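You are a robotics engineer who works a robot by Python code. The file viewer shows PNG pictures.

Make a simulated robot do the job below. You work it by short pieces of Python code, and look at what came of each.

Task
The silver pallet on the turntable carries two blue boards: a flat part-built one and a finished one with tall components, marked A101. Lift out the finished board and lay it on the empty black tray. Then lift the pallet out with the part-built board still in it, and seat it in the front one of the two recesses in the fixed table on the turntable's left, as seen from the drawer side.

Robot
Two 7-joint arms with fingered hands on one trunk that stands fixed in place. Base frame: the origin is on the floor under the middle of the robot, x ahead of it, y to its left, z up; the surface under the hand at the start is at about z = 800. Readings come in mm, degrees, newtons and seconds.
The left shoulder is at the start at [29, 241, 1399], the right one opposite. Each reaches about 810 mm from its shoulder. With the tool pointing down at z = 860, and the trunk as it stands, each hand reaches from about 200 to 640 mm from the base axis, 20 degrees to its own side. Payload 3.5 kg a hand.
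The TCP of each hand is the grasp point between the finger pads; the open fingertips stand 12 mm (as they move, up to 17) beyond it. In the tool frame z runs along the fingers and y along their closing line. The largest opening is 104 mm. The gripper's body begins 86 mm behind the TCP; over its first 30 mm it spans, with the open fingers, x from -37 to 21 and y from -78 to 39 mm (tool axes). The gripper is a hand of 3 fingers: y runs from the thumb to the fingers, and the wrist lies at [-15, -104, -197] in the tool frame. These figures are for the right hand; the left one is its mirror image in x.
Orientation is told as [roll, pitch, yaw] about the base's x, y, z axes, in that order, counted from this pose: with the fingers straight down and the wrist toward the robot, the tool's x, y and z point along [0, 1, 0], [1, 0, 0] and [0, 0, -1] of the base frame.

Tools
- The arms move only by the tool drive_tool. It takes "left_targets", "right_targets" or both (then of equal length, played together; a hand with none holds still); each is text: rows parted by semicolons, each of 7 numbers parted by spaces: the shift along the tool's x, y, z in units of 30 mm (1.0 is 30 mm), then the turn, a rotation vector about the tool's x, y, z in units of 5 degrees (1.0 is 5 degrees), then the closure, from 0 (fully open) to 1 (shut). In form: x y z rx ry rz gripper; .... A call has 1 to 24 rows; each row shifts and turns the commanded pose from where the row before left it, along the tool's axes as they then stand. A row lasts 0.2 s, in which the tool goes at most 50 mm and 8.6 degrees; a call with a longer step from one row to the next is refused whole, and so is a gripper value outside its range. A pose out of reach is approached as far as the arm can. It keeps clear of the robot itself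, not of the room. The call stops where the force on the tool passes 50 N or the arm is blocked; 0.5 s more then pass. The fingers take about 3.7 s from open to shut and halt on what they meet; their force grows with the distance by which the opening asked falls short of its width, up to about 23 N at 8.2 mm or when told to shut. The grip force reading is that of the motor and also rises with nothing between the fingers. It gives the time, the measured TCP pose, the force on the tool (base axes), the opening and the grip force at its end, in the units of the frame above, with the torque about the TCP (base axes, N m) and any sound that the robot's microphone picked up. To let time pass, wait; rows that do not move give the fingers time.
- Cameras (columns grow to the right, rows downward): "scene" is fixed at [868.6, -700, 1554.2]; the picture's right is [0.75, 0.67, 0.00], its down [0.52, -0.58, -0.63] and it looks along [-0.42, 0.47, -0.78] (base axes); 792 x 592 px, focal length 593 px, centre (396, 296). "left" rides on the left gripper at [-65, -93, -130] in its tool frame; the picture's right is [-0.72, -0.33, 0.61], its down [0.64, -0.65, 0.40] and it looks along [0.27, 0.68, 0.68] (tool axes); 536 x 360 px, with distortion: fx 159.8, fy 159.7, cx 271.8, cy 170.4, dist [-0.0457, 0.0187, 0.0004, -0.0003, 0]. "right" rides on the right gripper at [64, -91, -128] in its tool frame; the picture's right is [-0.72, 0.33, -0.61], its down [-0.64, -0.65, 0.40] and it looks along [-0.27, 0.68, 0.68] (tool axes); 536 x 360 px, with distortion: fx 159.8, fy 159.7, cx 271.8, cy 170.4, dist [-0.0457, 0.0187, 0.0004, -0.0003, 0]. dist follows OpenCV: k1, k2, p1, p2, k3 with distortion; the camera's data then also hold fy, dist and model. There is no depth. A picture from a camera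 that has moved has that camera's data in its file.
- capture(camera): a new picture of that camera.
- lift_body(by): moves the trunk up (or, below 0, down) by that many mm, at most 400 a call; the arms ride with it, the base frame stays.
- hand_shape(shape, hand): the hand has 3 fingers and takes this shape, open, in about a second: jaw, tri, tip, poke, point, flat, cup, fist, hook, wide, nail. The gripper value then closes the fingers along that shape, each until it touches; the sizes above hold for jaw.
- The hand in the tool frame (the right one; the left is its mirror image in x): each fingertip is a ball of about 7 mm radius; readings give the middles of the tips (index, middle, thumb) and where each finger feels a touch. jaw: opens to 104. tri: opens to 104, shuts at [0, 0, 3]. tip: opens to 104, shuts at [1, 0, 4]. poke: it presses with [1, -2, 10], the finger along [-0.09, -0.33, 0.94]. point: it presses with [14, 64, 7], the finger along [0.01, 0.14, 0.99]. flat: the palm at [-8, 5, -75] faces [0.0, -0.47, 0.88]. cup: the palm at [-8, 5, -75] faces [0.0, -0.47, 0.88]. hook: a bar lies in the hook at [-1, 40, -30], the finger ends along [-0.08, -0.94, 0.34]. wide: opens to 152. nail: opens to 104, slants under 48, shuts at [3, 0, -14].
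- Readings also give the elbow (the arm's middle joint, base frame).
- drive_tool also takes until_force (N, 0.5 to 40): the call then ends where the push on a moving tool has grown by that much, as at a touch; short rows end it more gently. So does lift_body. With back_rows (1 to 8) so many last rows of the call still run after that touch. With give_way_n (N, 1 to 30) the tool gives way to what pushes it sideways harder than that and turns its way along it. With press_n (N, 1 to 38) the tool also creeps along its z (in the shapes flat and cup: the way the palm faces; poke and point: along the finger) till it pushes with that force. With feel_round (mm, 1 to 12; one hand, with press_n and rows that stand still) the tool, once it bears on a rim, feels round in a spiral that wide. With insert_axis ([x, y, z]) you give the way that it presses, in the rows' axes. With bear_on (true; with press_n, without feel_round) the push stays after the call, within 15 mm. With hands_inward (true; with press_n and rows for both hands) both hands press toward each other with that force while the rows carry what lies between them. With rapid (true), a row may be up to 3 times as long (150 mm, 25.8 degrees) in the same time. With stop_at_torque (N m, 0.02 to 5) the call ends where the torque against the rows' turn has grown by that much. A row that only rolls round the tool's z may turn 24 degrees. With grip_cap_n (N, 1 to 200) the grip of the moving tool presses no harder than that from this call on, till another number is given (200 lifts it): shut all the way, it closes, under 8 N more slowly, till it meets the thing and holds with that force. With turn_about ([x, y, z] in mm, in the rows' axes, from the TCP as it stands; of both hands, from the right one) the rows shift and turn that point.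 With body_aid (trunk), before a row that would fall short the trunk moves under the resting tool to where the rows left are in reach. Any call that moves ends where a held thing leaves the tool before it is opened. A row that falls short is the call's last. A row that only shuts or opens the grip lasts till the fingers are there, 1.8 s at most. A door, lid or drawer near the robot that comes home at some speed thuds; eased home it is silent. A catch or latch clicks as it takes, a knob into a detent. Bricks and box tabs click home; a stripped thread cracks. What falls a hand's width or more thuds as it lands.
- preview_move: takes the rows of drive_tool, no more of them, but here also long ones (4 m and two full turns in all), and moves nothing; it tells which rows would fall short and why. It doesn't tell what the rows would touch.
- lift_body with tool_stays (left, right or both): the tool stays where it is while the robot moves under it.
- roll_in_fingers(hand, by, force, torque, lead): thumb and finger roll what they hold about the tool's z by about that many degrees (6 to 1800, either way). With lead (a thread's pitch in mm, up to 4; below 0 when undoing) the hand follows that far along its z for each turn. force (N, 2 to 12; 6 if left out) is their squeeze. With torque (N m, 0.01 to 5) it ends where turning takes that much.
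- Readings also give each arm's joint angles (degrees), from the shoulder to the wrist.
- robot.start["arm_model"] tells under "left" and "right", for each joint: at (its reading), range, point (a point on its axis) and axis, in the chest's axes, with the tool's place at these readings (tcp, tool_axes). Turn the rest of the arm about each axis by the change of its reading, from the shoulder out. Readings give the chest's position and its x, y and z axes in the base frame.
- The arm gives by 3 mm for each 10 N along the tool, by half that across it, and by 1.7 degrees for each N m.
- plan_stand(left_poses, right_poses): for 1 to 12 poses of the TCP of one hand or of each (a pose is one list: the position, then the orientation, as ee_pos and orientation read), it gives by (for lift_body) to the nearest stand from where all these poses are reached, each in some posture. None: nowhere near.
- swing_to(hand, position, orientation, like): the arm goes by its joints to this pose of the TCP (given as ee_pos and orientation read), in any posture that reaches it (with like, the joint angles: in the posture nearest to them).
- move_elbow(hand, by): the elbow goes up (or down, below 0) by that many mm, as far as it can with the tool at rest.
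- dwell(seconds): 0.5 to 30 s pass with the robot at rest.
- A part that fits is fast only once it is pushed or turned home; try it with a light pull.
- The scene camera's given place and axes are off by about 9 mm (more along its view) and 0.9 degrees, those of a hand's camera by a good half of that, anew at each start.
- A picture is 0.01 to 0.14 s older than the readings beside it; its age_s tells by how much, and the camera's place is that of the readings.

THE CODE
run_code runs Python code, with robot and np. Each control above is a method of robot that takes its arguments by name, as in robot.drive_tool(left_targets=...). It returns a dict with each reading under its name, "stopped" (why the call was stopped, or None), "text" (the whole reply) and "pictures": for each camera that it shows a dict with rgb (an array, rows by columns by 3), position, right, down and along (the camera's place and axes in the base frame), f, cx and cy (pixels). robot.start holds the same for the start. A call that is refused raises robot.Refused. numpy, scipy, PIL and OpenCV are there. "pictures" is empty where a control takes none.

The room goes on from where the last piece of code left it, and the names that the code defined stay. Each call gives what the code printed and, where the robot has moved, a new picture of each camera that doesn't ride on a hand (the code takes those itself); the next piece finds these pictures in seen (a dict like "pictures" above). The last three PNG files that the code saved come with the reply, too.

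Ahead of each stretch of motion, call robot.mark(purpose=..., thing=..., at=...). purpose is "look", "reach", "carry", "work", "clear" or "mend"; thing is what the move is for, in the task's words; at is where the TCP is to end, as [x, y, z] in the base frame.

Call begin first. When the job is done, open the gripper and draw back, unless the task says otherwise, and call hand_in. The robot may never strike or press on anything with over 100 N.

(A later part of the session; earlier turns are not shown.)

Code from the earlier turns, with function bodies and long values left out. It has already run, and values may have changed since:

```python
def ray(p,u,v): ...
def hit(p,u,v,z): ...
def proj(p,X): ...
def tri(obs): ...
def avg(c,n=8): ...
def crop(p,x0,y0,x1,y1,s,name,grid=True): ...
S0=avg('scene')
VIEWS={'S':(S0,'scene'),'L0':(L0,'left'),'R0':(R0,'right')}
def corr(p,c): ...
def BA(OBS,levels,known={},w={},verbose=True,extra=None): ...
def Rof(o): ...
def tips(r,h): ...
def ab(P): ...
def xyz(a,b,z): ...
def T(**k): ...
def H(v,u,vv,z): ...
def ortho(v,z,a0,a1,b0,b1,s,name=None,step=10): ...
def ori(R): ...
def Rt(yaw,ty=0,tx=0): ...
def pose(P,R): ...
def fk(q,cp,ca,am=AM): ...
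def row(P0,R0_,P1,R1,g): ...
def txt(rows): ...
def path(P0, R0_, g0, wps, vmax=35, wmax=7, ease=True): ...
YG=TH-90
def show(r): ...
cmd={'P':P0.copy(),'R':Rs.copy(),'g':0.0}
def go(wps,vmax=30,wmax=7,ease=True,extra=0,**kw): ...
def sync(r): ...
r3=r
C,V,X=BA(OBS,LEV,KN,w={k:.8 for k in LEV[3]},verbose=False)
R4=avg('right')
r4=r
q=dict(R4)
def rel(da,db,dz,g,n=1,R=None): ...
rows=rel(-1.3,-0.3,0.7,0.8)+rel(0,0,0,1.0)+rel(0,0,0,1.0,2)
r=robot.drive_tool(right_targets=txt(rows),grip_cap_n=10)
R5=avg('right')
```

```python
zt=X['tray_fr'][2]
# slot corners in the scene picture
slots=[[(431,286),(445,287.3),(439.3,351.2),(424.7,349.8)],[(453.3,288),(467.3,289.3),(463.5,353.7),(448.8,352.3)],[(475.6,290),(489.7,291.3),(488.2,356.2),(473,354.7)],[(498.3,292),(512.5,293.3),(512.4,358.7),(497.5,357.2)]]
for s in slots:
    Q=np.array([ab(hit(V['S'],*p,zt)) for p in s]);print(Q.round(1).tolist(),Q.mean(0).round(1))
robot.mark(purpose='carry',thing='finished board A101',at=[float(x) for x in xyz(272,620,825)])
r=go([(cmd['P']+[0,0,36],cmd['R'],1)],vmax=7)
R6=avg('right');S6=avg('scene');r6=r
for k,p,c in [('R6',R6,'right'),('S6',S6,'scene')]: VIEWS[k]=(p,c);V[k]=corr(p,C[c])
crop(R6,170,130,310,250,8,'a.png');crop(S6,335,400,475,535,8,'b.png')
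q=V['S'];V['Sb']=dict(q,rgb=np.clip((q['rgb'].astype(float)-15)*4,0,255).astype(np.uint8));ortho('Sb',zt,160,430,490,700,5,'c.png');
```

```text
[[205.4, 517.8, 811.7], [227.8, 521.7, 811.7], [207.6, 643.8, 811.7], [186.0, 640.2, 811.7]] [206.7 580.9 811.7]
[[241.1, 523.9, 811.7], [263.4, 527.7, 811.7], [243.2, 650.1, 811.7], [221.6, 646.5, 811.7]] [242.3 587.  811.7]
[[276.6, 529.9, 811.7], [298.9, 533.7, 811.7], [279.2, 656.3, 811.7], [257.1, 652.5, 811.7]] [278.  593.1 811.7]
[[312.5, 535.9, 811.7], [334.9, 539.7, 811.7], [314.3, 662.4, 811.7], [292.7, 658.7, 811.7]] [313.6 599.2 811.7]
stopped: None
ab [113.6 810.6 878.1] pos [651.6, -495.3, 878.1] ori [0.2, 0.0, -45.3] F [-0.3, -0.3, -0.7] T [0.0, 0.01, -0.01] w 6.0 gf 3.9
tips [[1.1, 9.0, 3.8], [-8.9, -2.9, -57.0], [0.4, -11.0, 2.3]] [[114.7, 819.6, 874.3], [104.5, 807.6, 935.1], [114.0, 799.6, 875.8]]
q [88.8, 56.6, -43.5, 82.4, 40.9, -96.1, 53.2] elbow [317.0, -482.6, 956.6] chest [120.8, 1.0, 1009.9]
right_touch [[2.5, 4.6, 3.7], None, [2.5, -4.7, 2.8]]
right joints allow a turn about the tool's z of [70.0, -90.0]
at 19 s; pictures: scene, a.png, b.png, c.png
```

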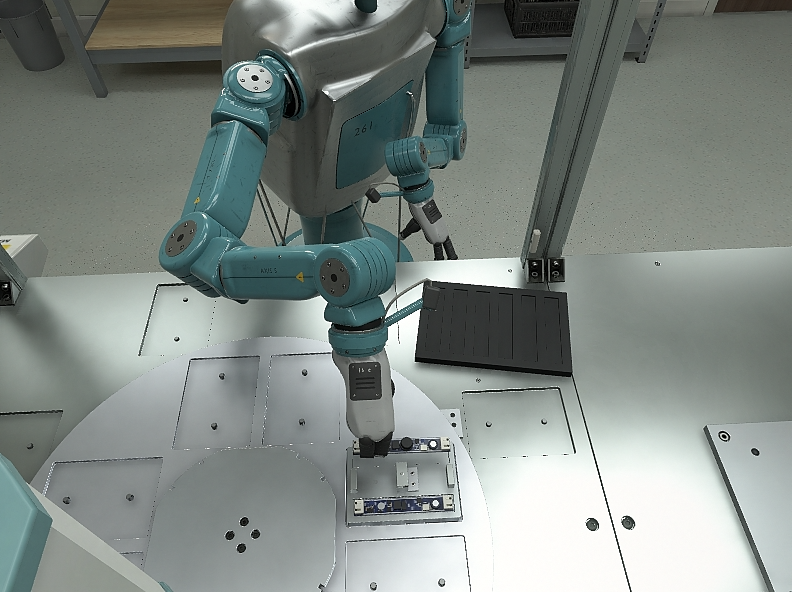

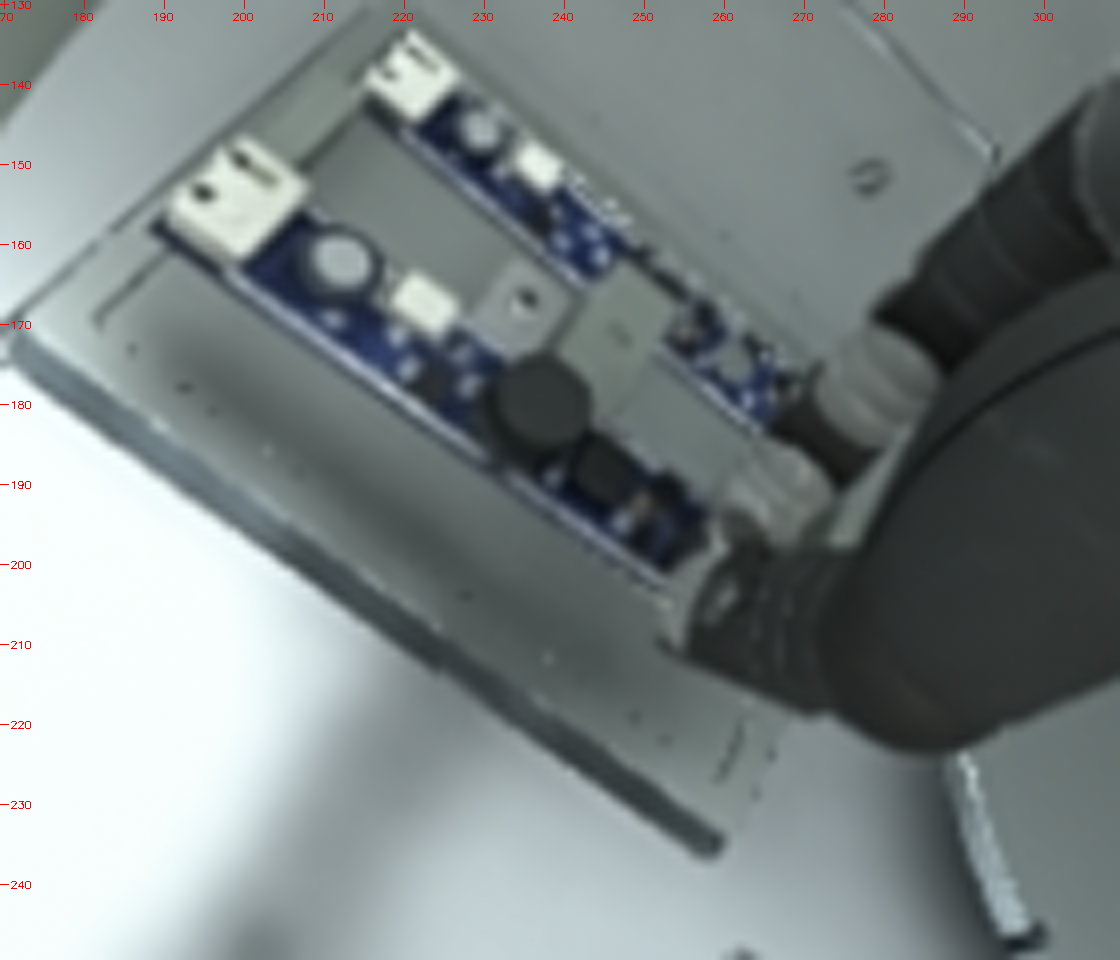

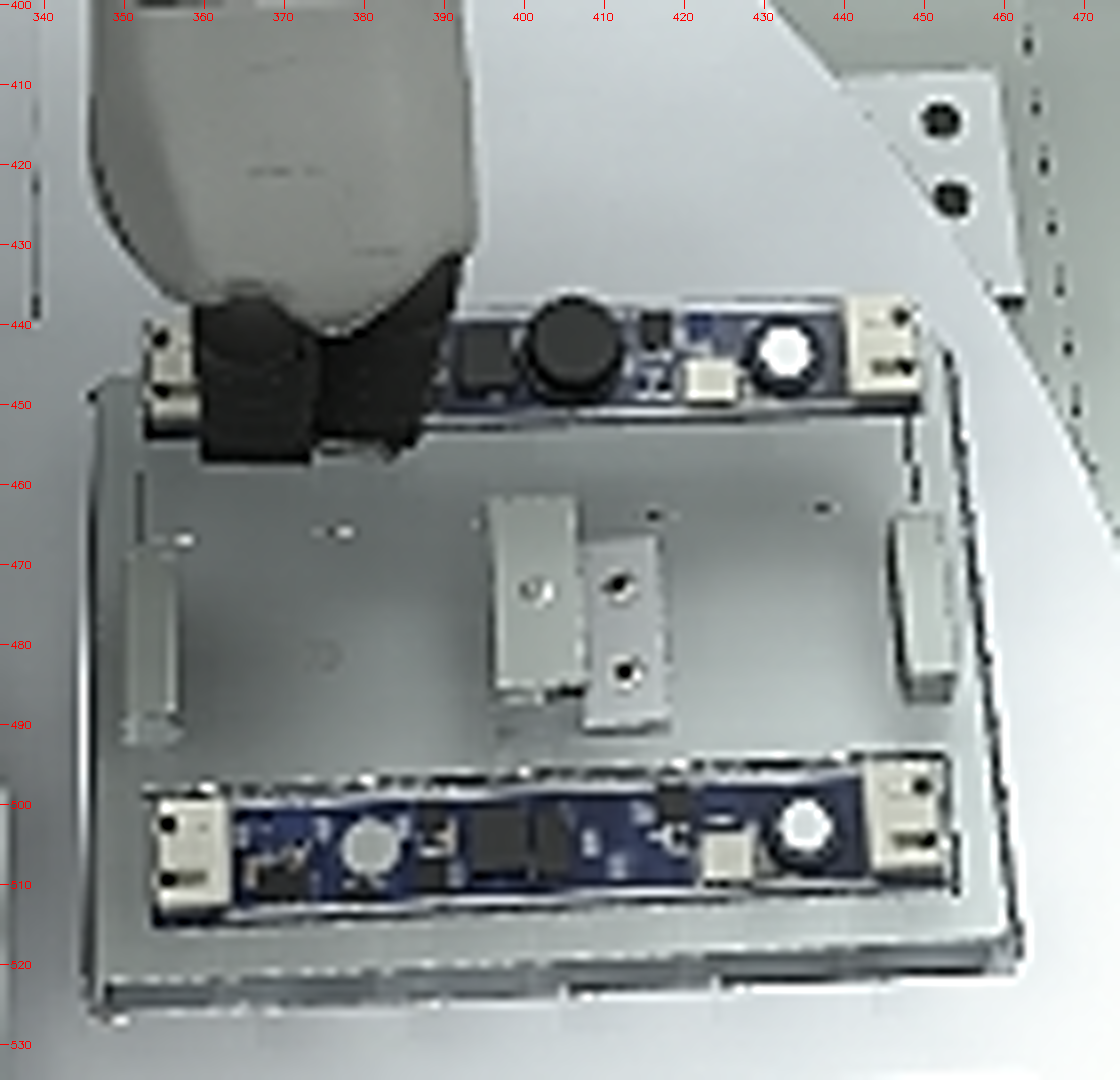

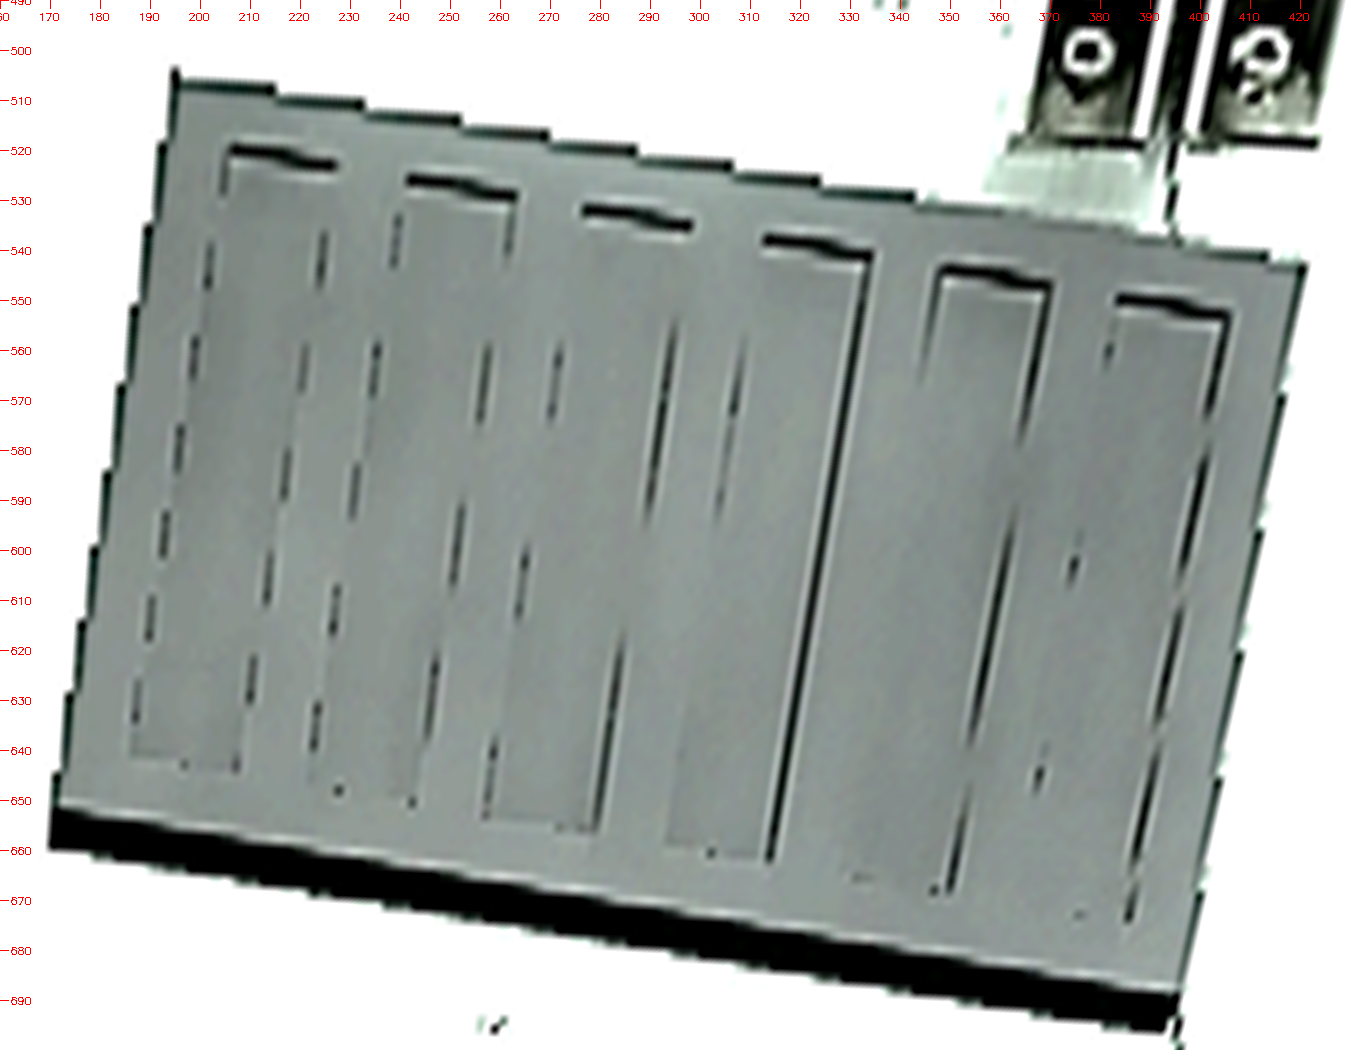

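```python
print(T(S6=(447.1,439),R6=(195,153.4)),T(S6=(447.8,445.2),R6=(199.6,149.3)),T(S6=(432.6,443.4),R6=(212.1,162.4)),T(S6=(406.3,442),R6=(237.4,179.7)))
print('before',ab(X['ch1']),ab(X['ch2']),ab(X['disc']),ab(X['bigcap']))
print(H('S',355.3,454.3,833),H('S',355.3,460.3,833),H('S',354.6,441.8,869.5),H('S',354.6,448.3,869.5))
dv=np.array([-19.75,122.6]);ang=np.degrees(np.arctan2(-dv[0],dv[1]));print(ang)
YT=YG+90-ang
slot=xyz(278,593.3,0)
Rp=Rt(YT)
Pp=slot-Rp@np.array([28.3,1.3,0]);Pp[2]=845
print(ab(Pp),YT)
wp=[(xyz(170,735,890),Rt(YG+30),1),(Pp+[0,0,18],Rp,1),(Pp,Rp,1)]
sync(r6)
rows=path(cmd['P'],cmd['R'],1,wp,vmax=20,wmax=6)
print(len(rows),robot.preview_move(right_targets=txt(rows))['text'])
```

```text
(array([200.2, 808.3, 864.6]), [[0.0, -0.0], [0.0, 0.0]]) (array([200.2, 816.3, 864. ]), [[-0.0, 0.0], [-0.0, -0.0]]) (array([181.5, 813.1, 864.2]), [[-0.0, 0.0], [-0.0, -0.0]]) (array([148.7, 812.3, 870. ]), [[-0.0, -0.0], [-0.0, -0.0]])
before [198.95178359 808.77425487 833.2441714 ] [199.00106993 816.84993716 832.96886159] [180.25264863 813.77396892 832.77343676] [147.36605438 812.21870618 836.92049537]
[ 83.2 809.2 833. ] [ 83.2 817.3 833. ] [ 84.7 808.7 869.5] [ 84.7 817.3 869.5]
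9.151326790011169
[272.21564258 621.03303462 845.        ] 35.629504081658276
17 every row is in reach
right fingertips at the last pose, as now bent (base frame): [[637.0, -244.0, 840.0], [634.0, -259.0, 901.0], [621.0, -256.0, 842.0]]
at 19 s; pictures: scene
```

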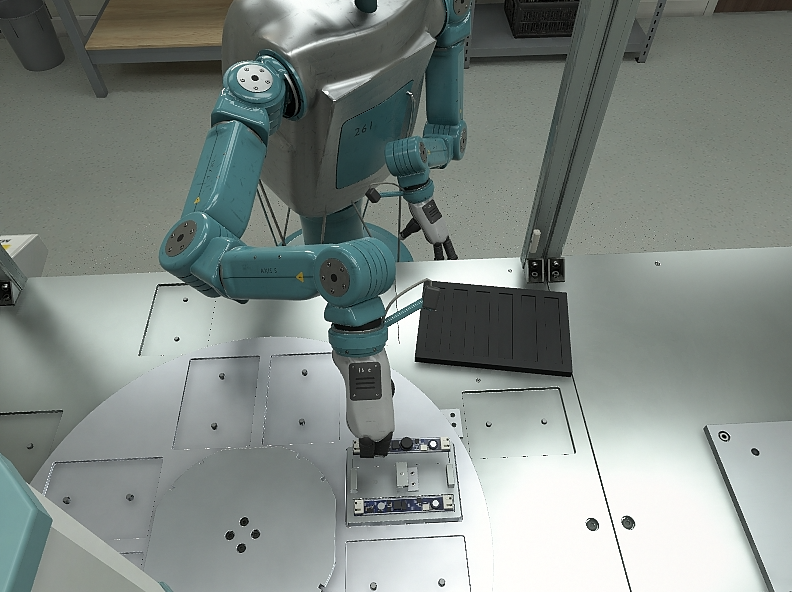

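```python
Pp=slot-Rp@np.array([28.8,1.9,0]);Pp[2]=850
wp=[(xyz(175,728,886),Rt(YG+35),1),(Pp+xyz(-6,6,14),Rt(YT-3),1),(Pp,Rp,1)]
r=go(wp,vmax=22,wmax=7)
R7=avg('right');S7=avg('scene');r7=r
for k,p,c in [('R7',R7,'right'),('S7',S7,'scene')]: VIEWS[k]=(p,c);V[k]=corr(p,C[c])
def bright(p,g=0.6): return dict(p,rgb=(255*(p['rgb']/255.)**g).astype(np.uint8))
crop(bright(R7),150,110,310,260,7,'a.png');crop(bright(S7),420,260,540,385,9,'b.png')
```

```text
stopped: None
ab [270.9 622.4 849.9] pos [630.7, -250.9, 849.9] ori [0.0, 0.4, 35.6] F [-0.2, -0.1, -0.1] T [-0.02, 0.02, 0.01] w 6.0 gf 4.2
tips [[1.1, 9.0, 3.8], [-8.9, -2.9, -57.0], [0.4, -11.0, 2.3]] [[280.0, 622.7, 846.0], [267.1, 630.7, 906.9], [260.1, 620.2, 847.7]]
q [82.8, 48.6, -42.6, 97.3, 73.1, -81.0, 1.7] elbow [341.8, -454.1, 925.8] chest [120.1, -0.0, 1008.5]
right_touch [[2.0, 4.0, 4.4], None, [1.4, -5.2, 2.5]]
right joints allow a turn about the tool's z of [180.0, -90.0]
at 22 s; pictures: scene, a.png, b.png
```

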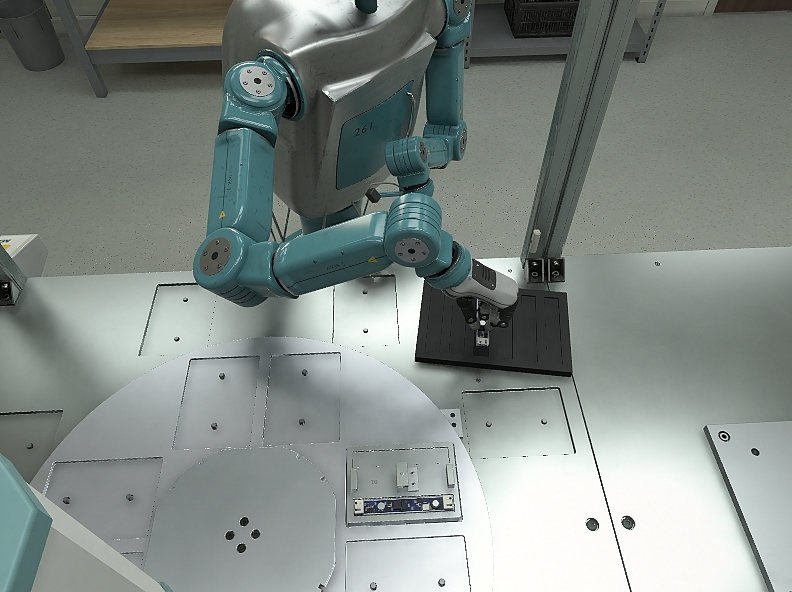

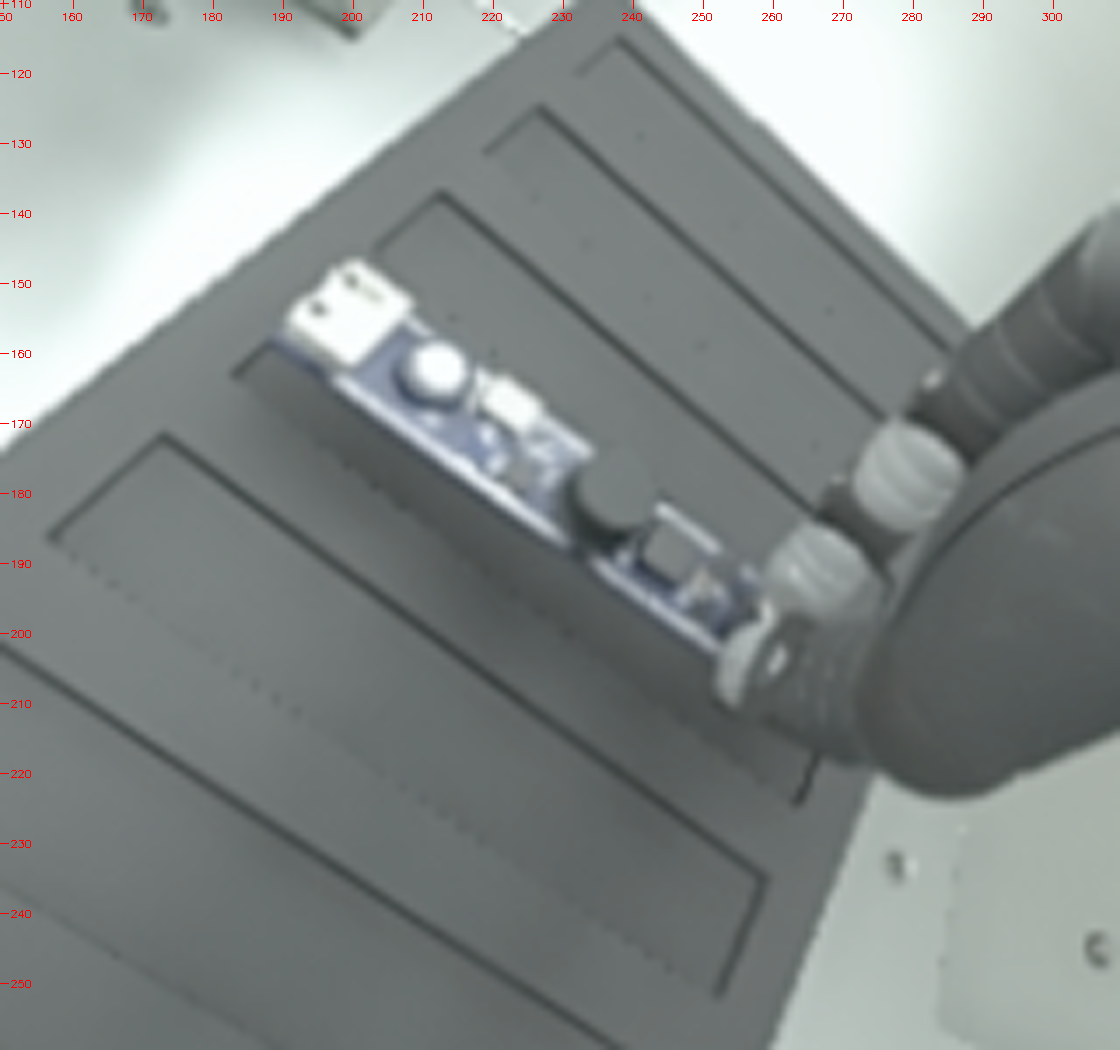

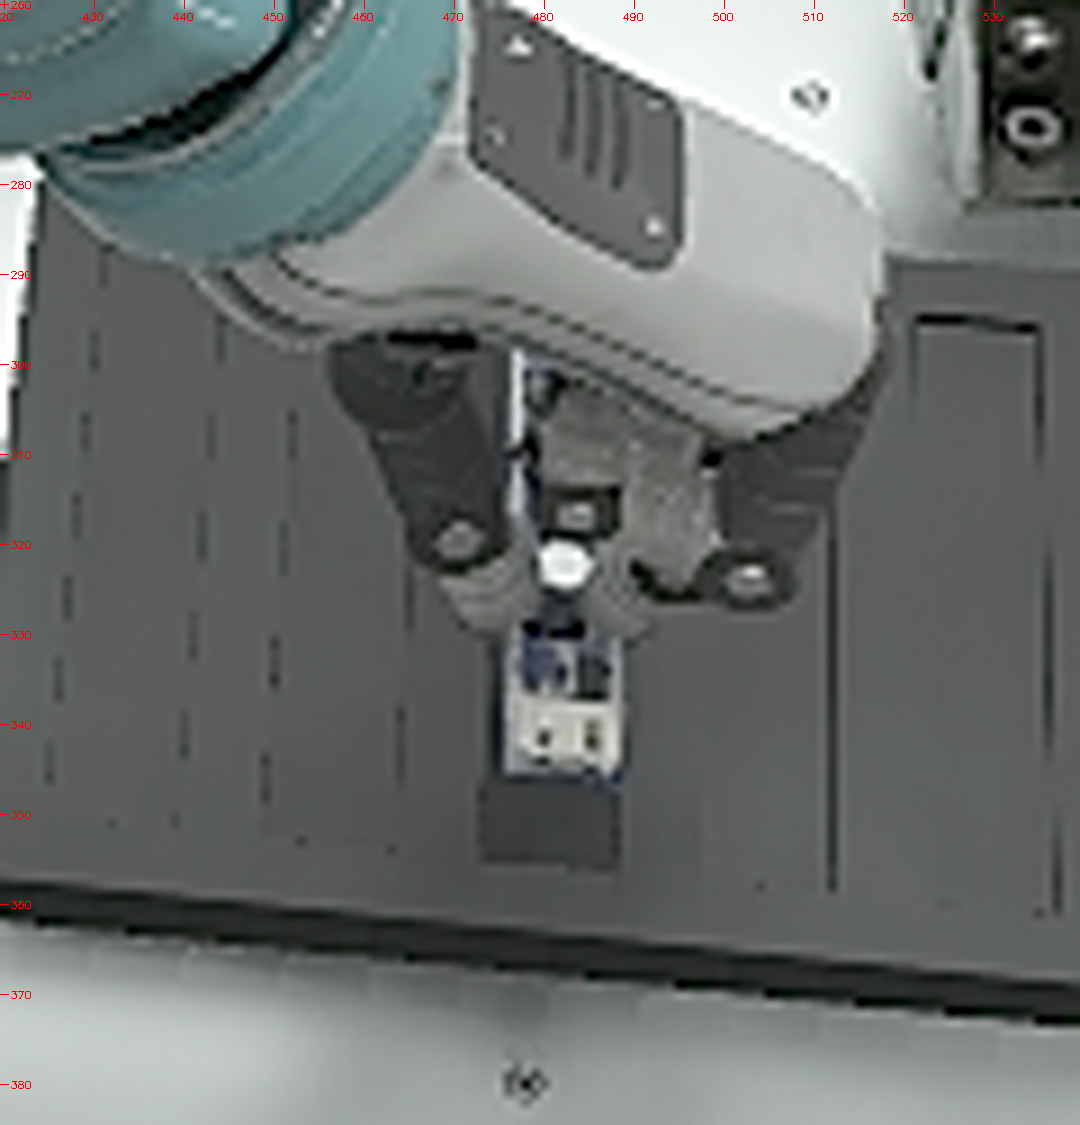

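```python
def toTool(r,Pw): return Rof(r['right_orientation']).T@(np.asarray(Pw)-r['right_ee_pos'])
def toW(r,Pt): return Rof(r['right_orientation'])@Pt+r['right_ee_pos']
holes=[toTool(r6,xyz(*p)) for p in [(200.2,808.3,864.6),(200.2,816.3,864),(84.7,808.4,868.5),(84.7,817,868.3)]]
def SL(Pw): return (Rp.T@(np.asarray(Pw)-slot)*[1,1,-1]).round(1)
Wh=[toW(r7,h) for h in holes]
print('pred holes',[SL(w).tolist() for w in Wh])
print('scene near holes',SL(hit(V['S'],480,341.5,Wh[2][2])),SL(hit(V['S'],485.3,342,Wh[3][2])))
print('scene cap',SL(hit(V['S'],482.3,322.3,847)),'edge',SL(hit(V['S'],476,300,833)),SL(hit(V['S'],475.3,344,836)),SL(hit(V['S'],488.5,346,836)))
print('hand far holes',SL(hit(V['R7'],195,153.6,Wh[0][2])),SL(hit(V['R7'],199.6,149.5,Wh[1][2])))
for z in (811.7,813): print('hand slot corners',[SL(hit(V['R7'],*p,z)).tolist() for p in [(182.5,163),(263.8,224.8),(156.3,186.3),(173,171.3),(259.3,234.7),(252.6,252),(212.6,136.6)]])
```

```text
pred holes [[56.7, -4.8, 836.1], [56.7, 3.2, 835.5], [-58.8, -4.5, 840.4], [-58.8, 4.1, 840.2]]
scene near holes [-56.7  -3.9 840.4] [-56.5   3.7 840.2]
scene cap [-26.7  -2.1 847. ] edge [ 25.1 -11.7 833. ] [-58.8 -10.3 836. ] [-60.2   8.9 836. ]
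hand far holes [ 58.3  -5.  836.1] [ 58.4   3.  835.5]
hand slot corners [[63.6, -9.5, 811.7], [-61.6, -9.8, 811.7], [63.8, -45.8, 811.7], [63.8, -23.7, 811.7], [-61.1, -24.4, 811.7], [-61.8, -46.3, 811.7], [63.3, 48.4, 811.7]]
hand slot corners [[63.4, -10.1, 813.0], [-60.9, -10.5, 813.0], [63.5, -46.2, 813.0], [63.6, -24.3, 813.0], [-60.4, -25.0, 813.0], [-61.1, -46.7, 813.0], [63.1, 47.4, 813.0]]
at 22 s; pictures: none, as the robot has not moved
```

```python
sync(r7)
Rl=Rt(YT,2.0)
Pd=cmd['P']+Rp@np.array([-0.6,0.7,0]);Pd[2]=823
Pm=Pd.copy();Pm[2]=836
r=go([(Pm,Rl,1),(Pd,Rl,1)],vmax=2.5,ease=False,until_force=2)
R8=avg('right');S8=avg('scene');r8=r
for k,p,c in [('R8',R8,'right'),('S8',S8,'scene')]: VIEWS[k]=(p,c);V[k]=corr(p,C[c])
crop(bright(R8),170,120,300,250,8,'a.png');crop(bright(S8),440,280,540,385,10,'b.png')
```

```text
stopped: stopped in row 11 (right hand): the force on the tool changed by as much as was asked; the commanded pose now lies on the row's line, as far along as the tool got
ab [271.9 624.4 826.5] pos [632.8, -251.7, 826.5] ori [2.0, -0.3, 35.6] F [-0.2, -0.3, -0.4] T [-0.01, 0.05, 0.02] w 6.5 gf 4.7
tips [[1.1, 9.0, 3.8], [-8.9, -2.9, -57.0], [0.6, -10.4, 2.2]] [[281.0, 624.6, 822.8], [267.0, 634.6, 883.1], [261.7, 622.1, 824.3]]
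q [79.1, 49.0, -42.0, 96.6, 73.5, -77.4, 0.4] elbow [335.1, -454.9, 914.2] chest [120.1, -0.1, 1008.5]
right_touch [[2.7, 5.0, 3.7], None, [1.9, -5.4, 2.7]]
right joints allow a turn about the tool's z of [180.0, -90.0]
stopped in row 11 (right hand) the force on the tool changed by as much as was asked; the commanded pose now lies on the row's line, as far along as the tool got
at 25 s; pictures: scene, a.png, b.png
```

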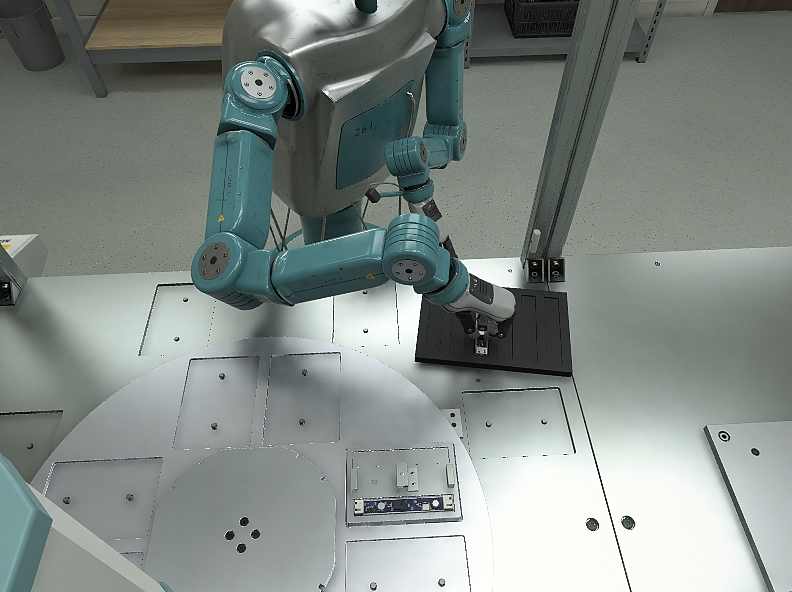

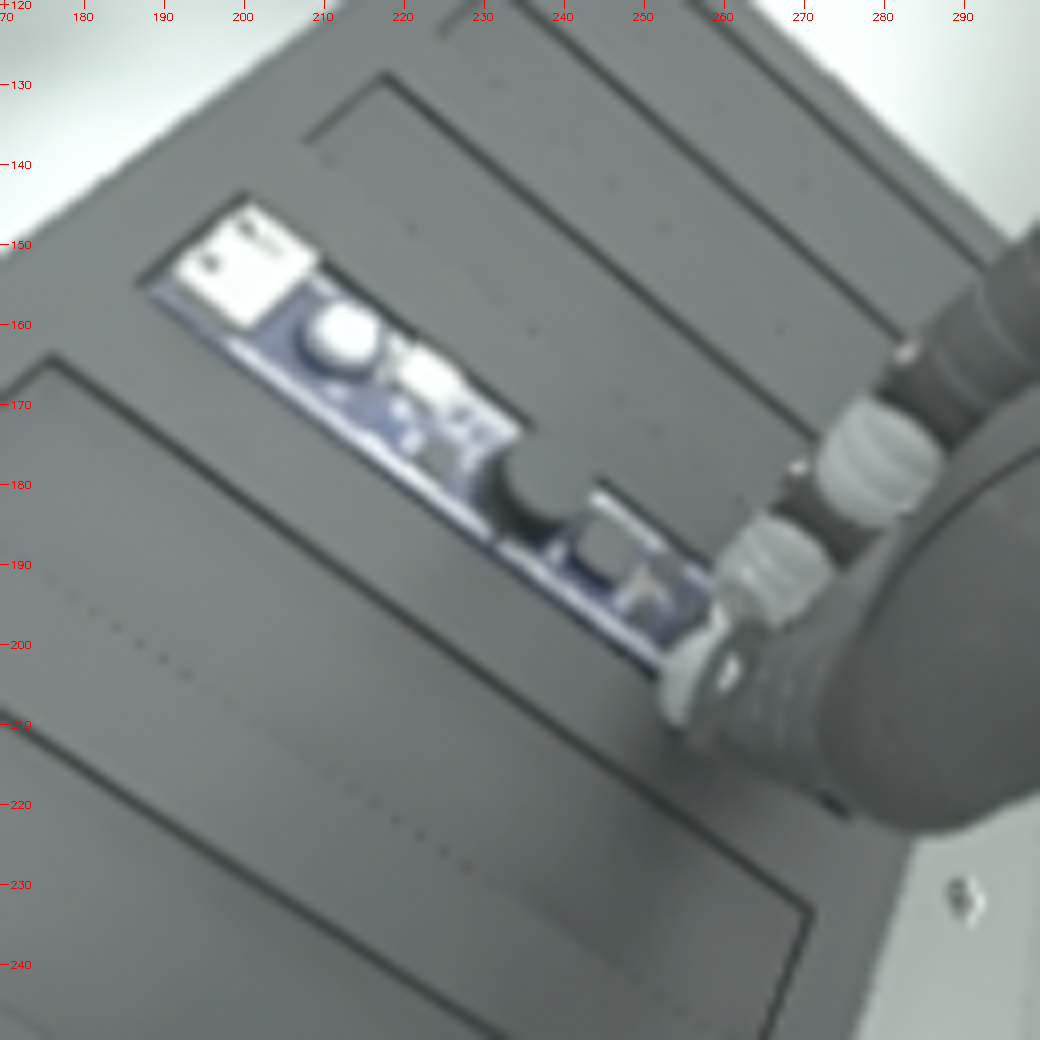

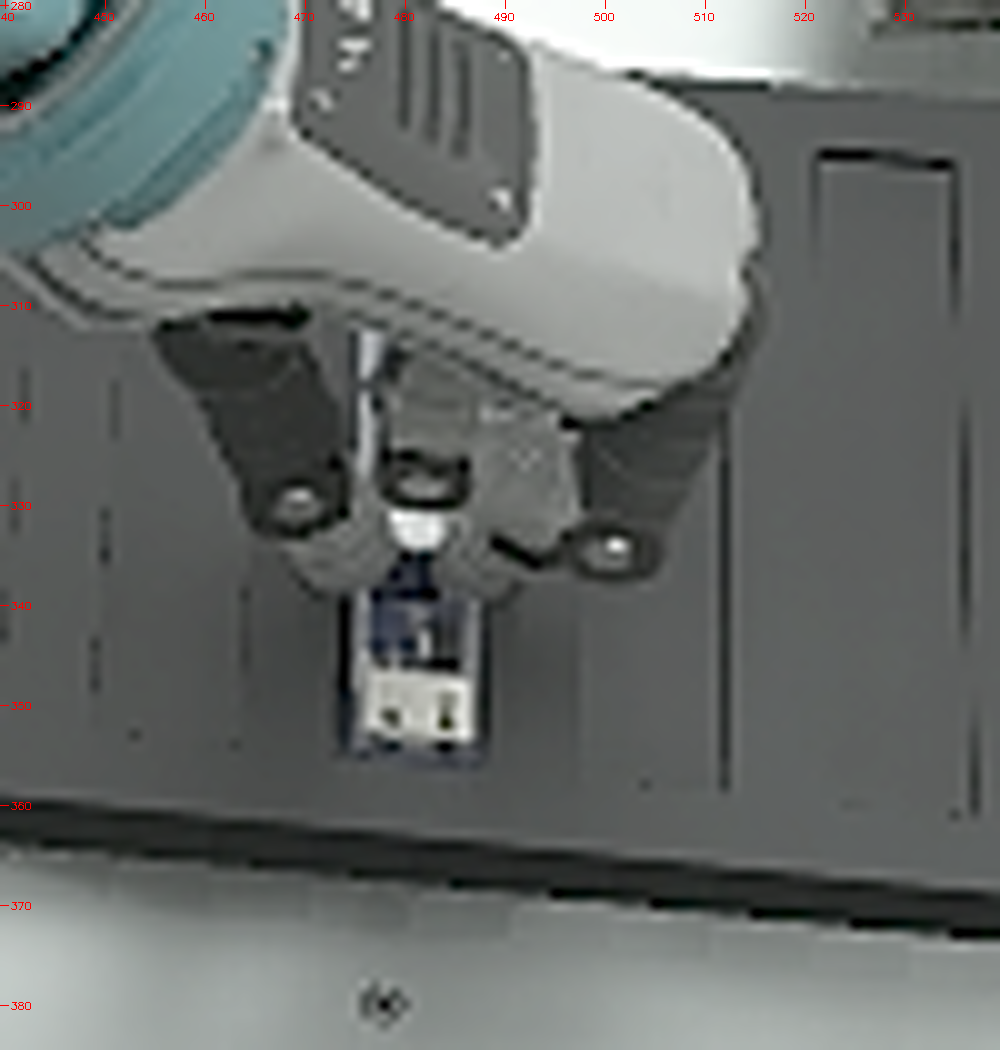

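```python
for z in (812,814,816,818):
    print(z,'far',SL(hit(V['R8'],195.7,152.2,z)),SL(hit(V['R8'],200.3,148,z)),'disc',SL(hit(V['R8'],212.7,161.2,z)),'near',SL(hit(V['S'],478.7,350.9,z)),SL(hit(V['S'],484,351.4,z)))
print('slot',[SL(hit(V['R8'],*p,812.5)).tolist() for p in [(186.2,155),(200,142.8),(175.7,163.4),(271.7,233),(217.7,128)]])
crop(bright(S8),465,338,497,366,30,'b.png');crop(bright(S0),465,338,497,366,30,'c.png');crop(bright(R8),180,135,225,175,24,'a.png')
```

```text
812 far [ 5.99e+01 -3.00e-01  8.12e+02] [ 60.    7.7 812. ] disc [ 40.5   4.  812. ] near [-54.3  -3.1 812. ] [-54.4   4.8 812. ]
814 far [ 59.5  -1.6 814. ] [ 59.6   6.3 814. ] disc [ 40.4   2.7 814. ] near [-55.7  -3.2 814. ] [-55.7   4.6 814. ]
816 far [ 59.1  -2.9 816. ] [ 59.2   4.9 816. ] disc [ 40.2   1.3 816. ] near [-57.   -3.4 816. ] [-57.    4.4 816. ]
818 far [ 58.7  -4.2 818. ] [ 58.8   3.5 818. ] disc [ 4.01e+01 -1.00e-01  8.18e+02] near [-58.3  -3.5 818. ] [-58.3   4.3 818. ]
slot [[64.0, -10.3, 812.5], [64.3, 12.7, 812.5], [64.4, -24.7, 812.5], [-61.5, -25.0, 812.5], [64.1, 48.3, 812.5]]
at 25 s; pictures: b.png, c.png, a.png
```

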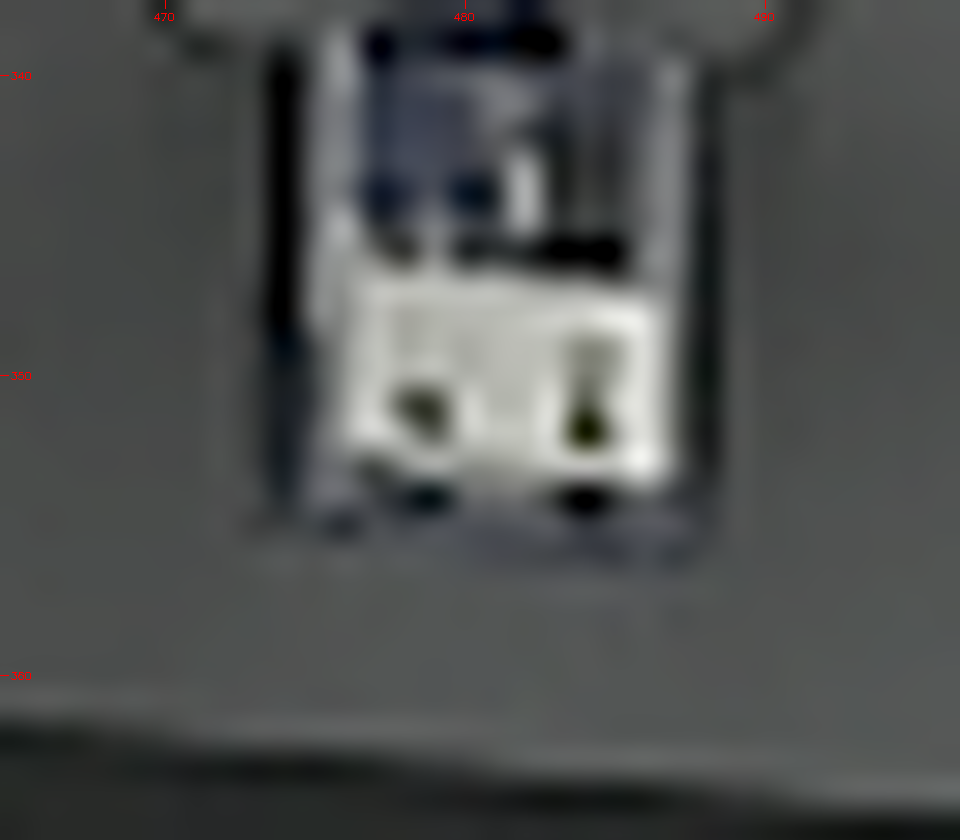

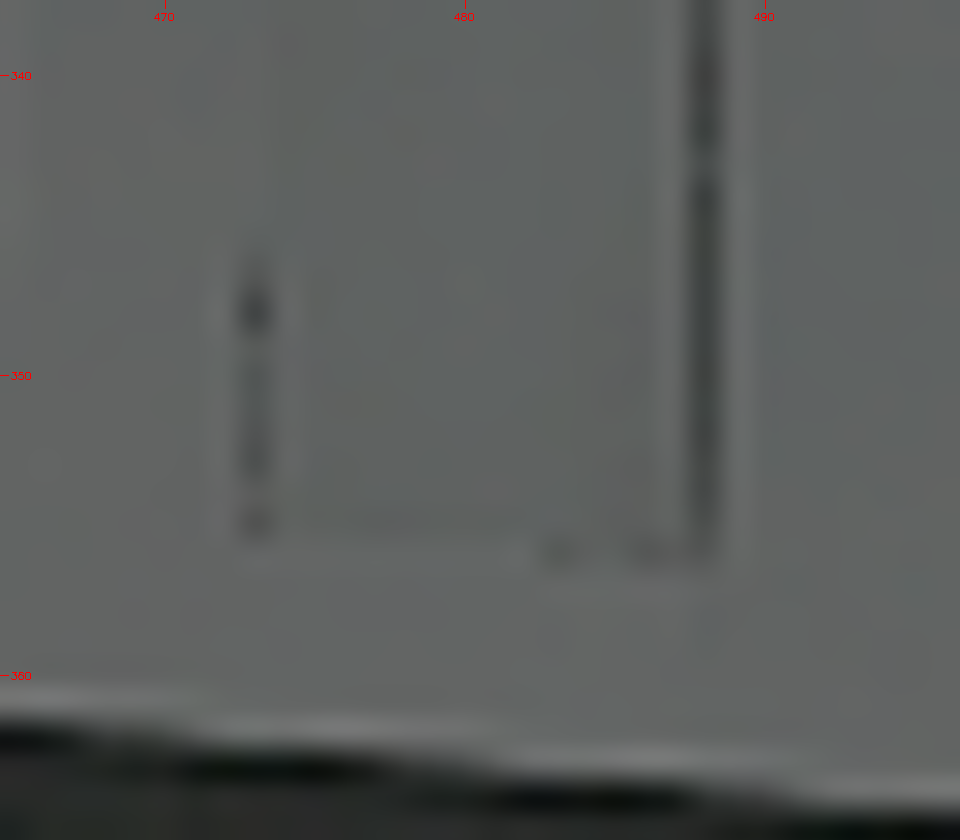

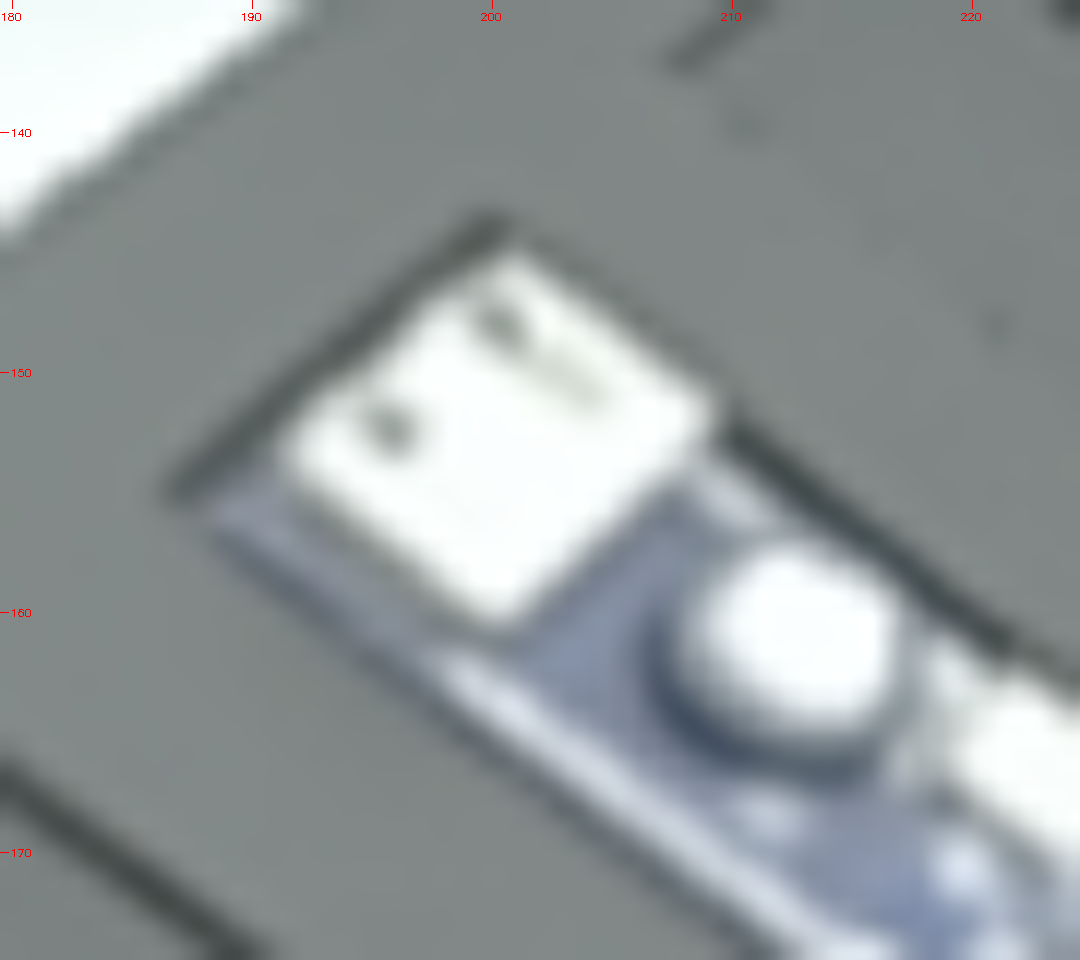

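```python
def linepos(p,v,u0,u1):
    g=p['rgb'][v,u0:u1].astype(float).mean(1);i=int(np.argmax(g));i=min(max(i,1),len(g)-2)
    return u0+i+0.5*(g[i-1]-g[i+1])/(g[i-1]-2*g[i]+g[i+1])
for v in list(range(314,327))+list(range(340,346)):
    u=linepos(S8,v,473,479);print(v,round(u,2),SL(hit(V['S'],u,v,812)),S8['rgb'][v,472:480].mean(1).round())
print(robot.dwell.__doc__)
```

```text
314 476.43 [ 14.   -8.6 812. ] [ 44.  44.  43.  22. 130. 122.  52.  29.]
315 476.34 [ 12.   -8.7 812. ] [ 46.  42.  39.  22. 137. 114.  26.   5.]
316 476.17 [ 10.   -8.9 812. ] [ 49.  41.  39.  21. 151.  89.  16.  12.]
317 476.01 [  8.1  -9.1 812. ] [ 39.  42.  39.  27. 118.  30.  15.  10.]
318 471.68 [  5.4 -15.7 812. ] [30. 46. 40. 29. 31. 27. 36. 32.]
319 475.98 [  4.2  -9.  812. ] [18. 39. 39. 28. 98. 23. 46. 64.]
320 475.96 [  2.3  -9.  812. ] [ 17.  19.  38.  27. 148.   7.  28.  81.]
321 476.06 [ 4.00e-01 -8.70e+00  8.12e+02] [ 19.  18.  32.  24. 142.  50.  35.  53.]
322 476.2 [ -1.5  -8.5 812. ] [ 18.  18.  29.  24. 130.  85.  29.  54.]
323 476.11 [ -3.4  -8.6 812. ] [ 16.  17.  26.  22. 141.  65.  19.  59.]
324 476.13 [ -5.3  -8.5 812. ] [ 17.  19.  22.  15. 142.  67.  13.  77.]
325 476.02 [ -7.3  -8.6 812. ] [ 20.   7.  36.  50. 137.  58.   0.  11.]
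326 475.9 [ -9.2  -8.7 812. ] [ 11.   0.  15.  72. 132.  43.   6.  24.]
340 475.93 [-35.2  -7.8 812. ] [23. 20.  0. 37. 99. 16. 26. 36.]
341 475.85 [-37.   -7.9 812. ] [25. 22.  0. 45. 72. 21. 27. 27.]
342 475.84 [-38.8  -7.8 812. ] [24. 25.  0. 47. 74. 24. 31. 30.]
343 475.81 [-40.6  -7.8 812. ] [26. 26.  0. 55. 80. 25. 33. 35.]
344 475.68 [-42.5  -8.  812. ] [25. 27.  0. 54. 66.  8. 17. 38.]
345 475.91 [-44.2  -7.5 812. ] [ 27.  28.   0.  53. 126.  21.  32.  73.]
None
at 25 s; pictures: none, as the robot has not moved
```

```python
rows=[[0,0.1/30,0,0,0,0.65/5,1]]*2+[[0.15/30,0,0.35/30,0,-0.6/5,0,1]]*3
r=robot.drive_tool(right_targets=txt(rows),until_force=2.5);show(r)
R9=avg('right');S9=avg('scene');r9=r
for k,p,c in [('R9',R9,'right'),('S9',S9,'scene')]: VIEWS[k]=(p,c);V[k]=corr(p,C[c])
crop(bright(S9),465,338,497,366,30,'b.png');crop(bright(R9),180,135,225,175,24,'a.png')
for v in list(range(314,327))+list(range(340,346)):
    u=linepos(S9,v,473,479);print(v,round(u,2),SL(hit(V['S'],u,v,811.5)))
```

```text
stopped: stopped in row 5 (right hand): the force on the tool changed by as much as was asked; the commanded pose now lies on the row's line, as far along as the tool got
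ab [271.9 624.6 826.6] pos [633.0, -251.8, 826.6] ori [0.7, -0.1, 34.1] F [-0.2, 0.5, -0.6] T [0.01, 0.02, -0.02] w 7.4 gf 6.1
tips [[1.1, 9.0, 3.8], [-7.9, -1.9, -57.9], [0.6, -10.4, 2.2]] [[281.0, 625.2, 822.8], [268.4, 632.7, 884.4], [261.8, 622.1, 824.4]]
q [79.2, 49.1, -42.5, 97.8, 71.5, -77.7, 2.5] elbow [334.2, -457.1, 914.6] chest [120.2, -0.1, 1008.5]
right_touch [[1.7, 4.0, 3.6], None, [1.7, -4.6, 2.9]]
right joints allow a turn about the tool's z of [180.0, -90.0]
stopped in row 5 (right hand) the force on the tool changed by as much as was asked; the commanded pose now lies on the row's line, as far along as the tool got
314 477.06 [ 14.5  -7.6 811.5]
315 477.02 [ 12.5  -7.6 811.5]
316 476.97 [ 10.5  -7.6 811.5]
317 476.91 [  8.6  -7.7 811.5]
318 476.79 [  6.6  -7.8 811.5]
319 474.52 [  4.3 -11.2 811.5]
320 476.82 [  2.8  -7.6 811.5]
321 476.8 [  0.9  -7.6 811.5]
322 476.69 [ -1.1  -7.7 811.5]
323 476.24 [ -3.   -8.3 811.5]
324 476.11 [ -5.   -8.5 811.5]
325 475.88 [ -6.9  -8.7 811.5]
326 475.81 [ -8.8  -8.8 811.5]
340 475.78 [-34.9  -8.  811.5]
341 475.73 [-36.7  -8.  811.5]
342 475.36 [-38.6  -8.5 811.5]
343 475.6 [-40.3  -8.1 811.5]
344 475.28 [-42.2  -8.5 811.5]
345 475.37 [-44.   -8.3 811.5]
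at 26 s; pictures: scene, b.png, a.png
```

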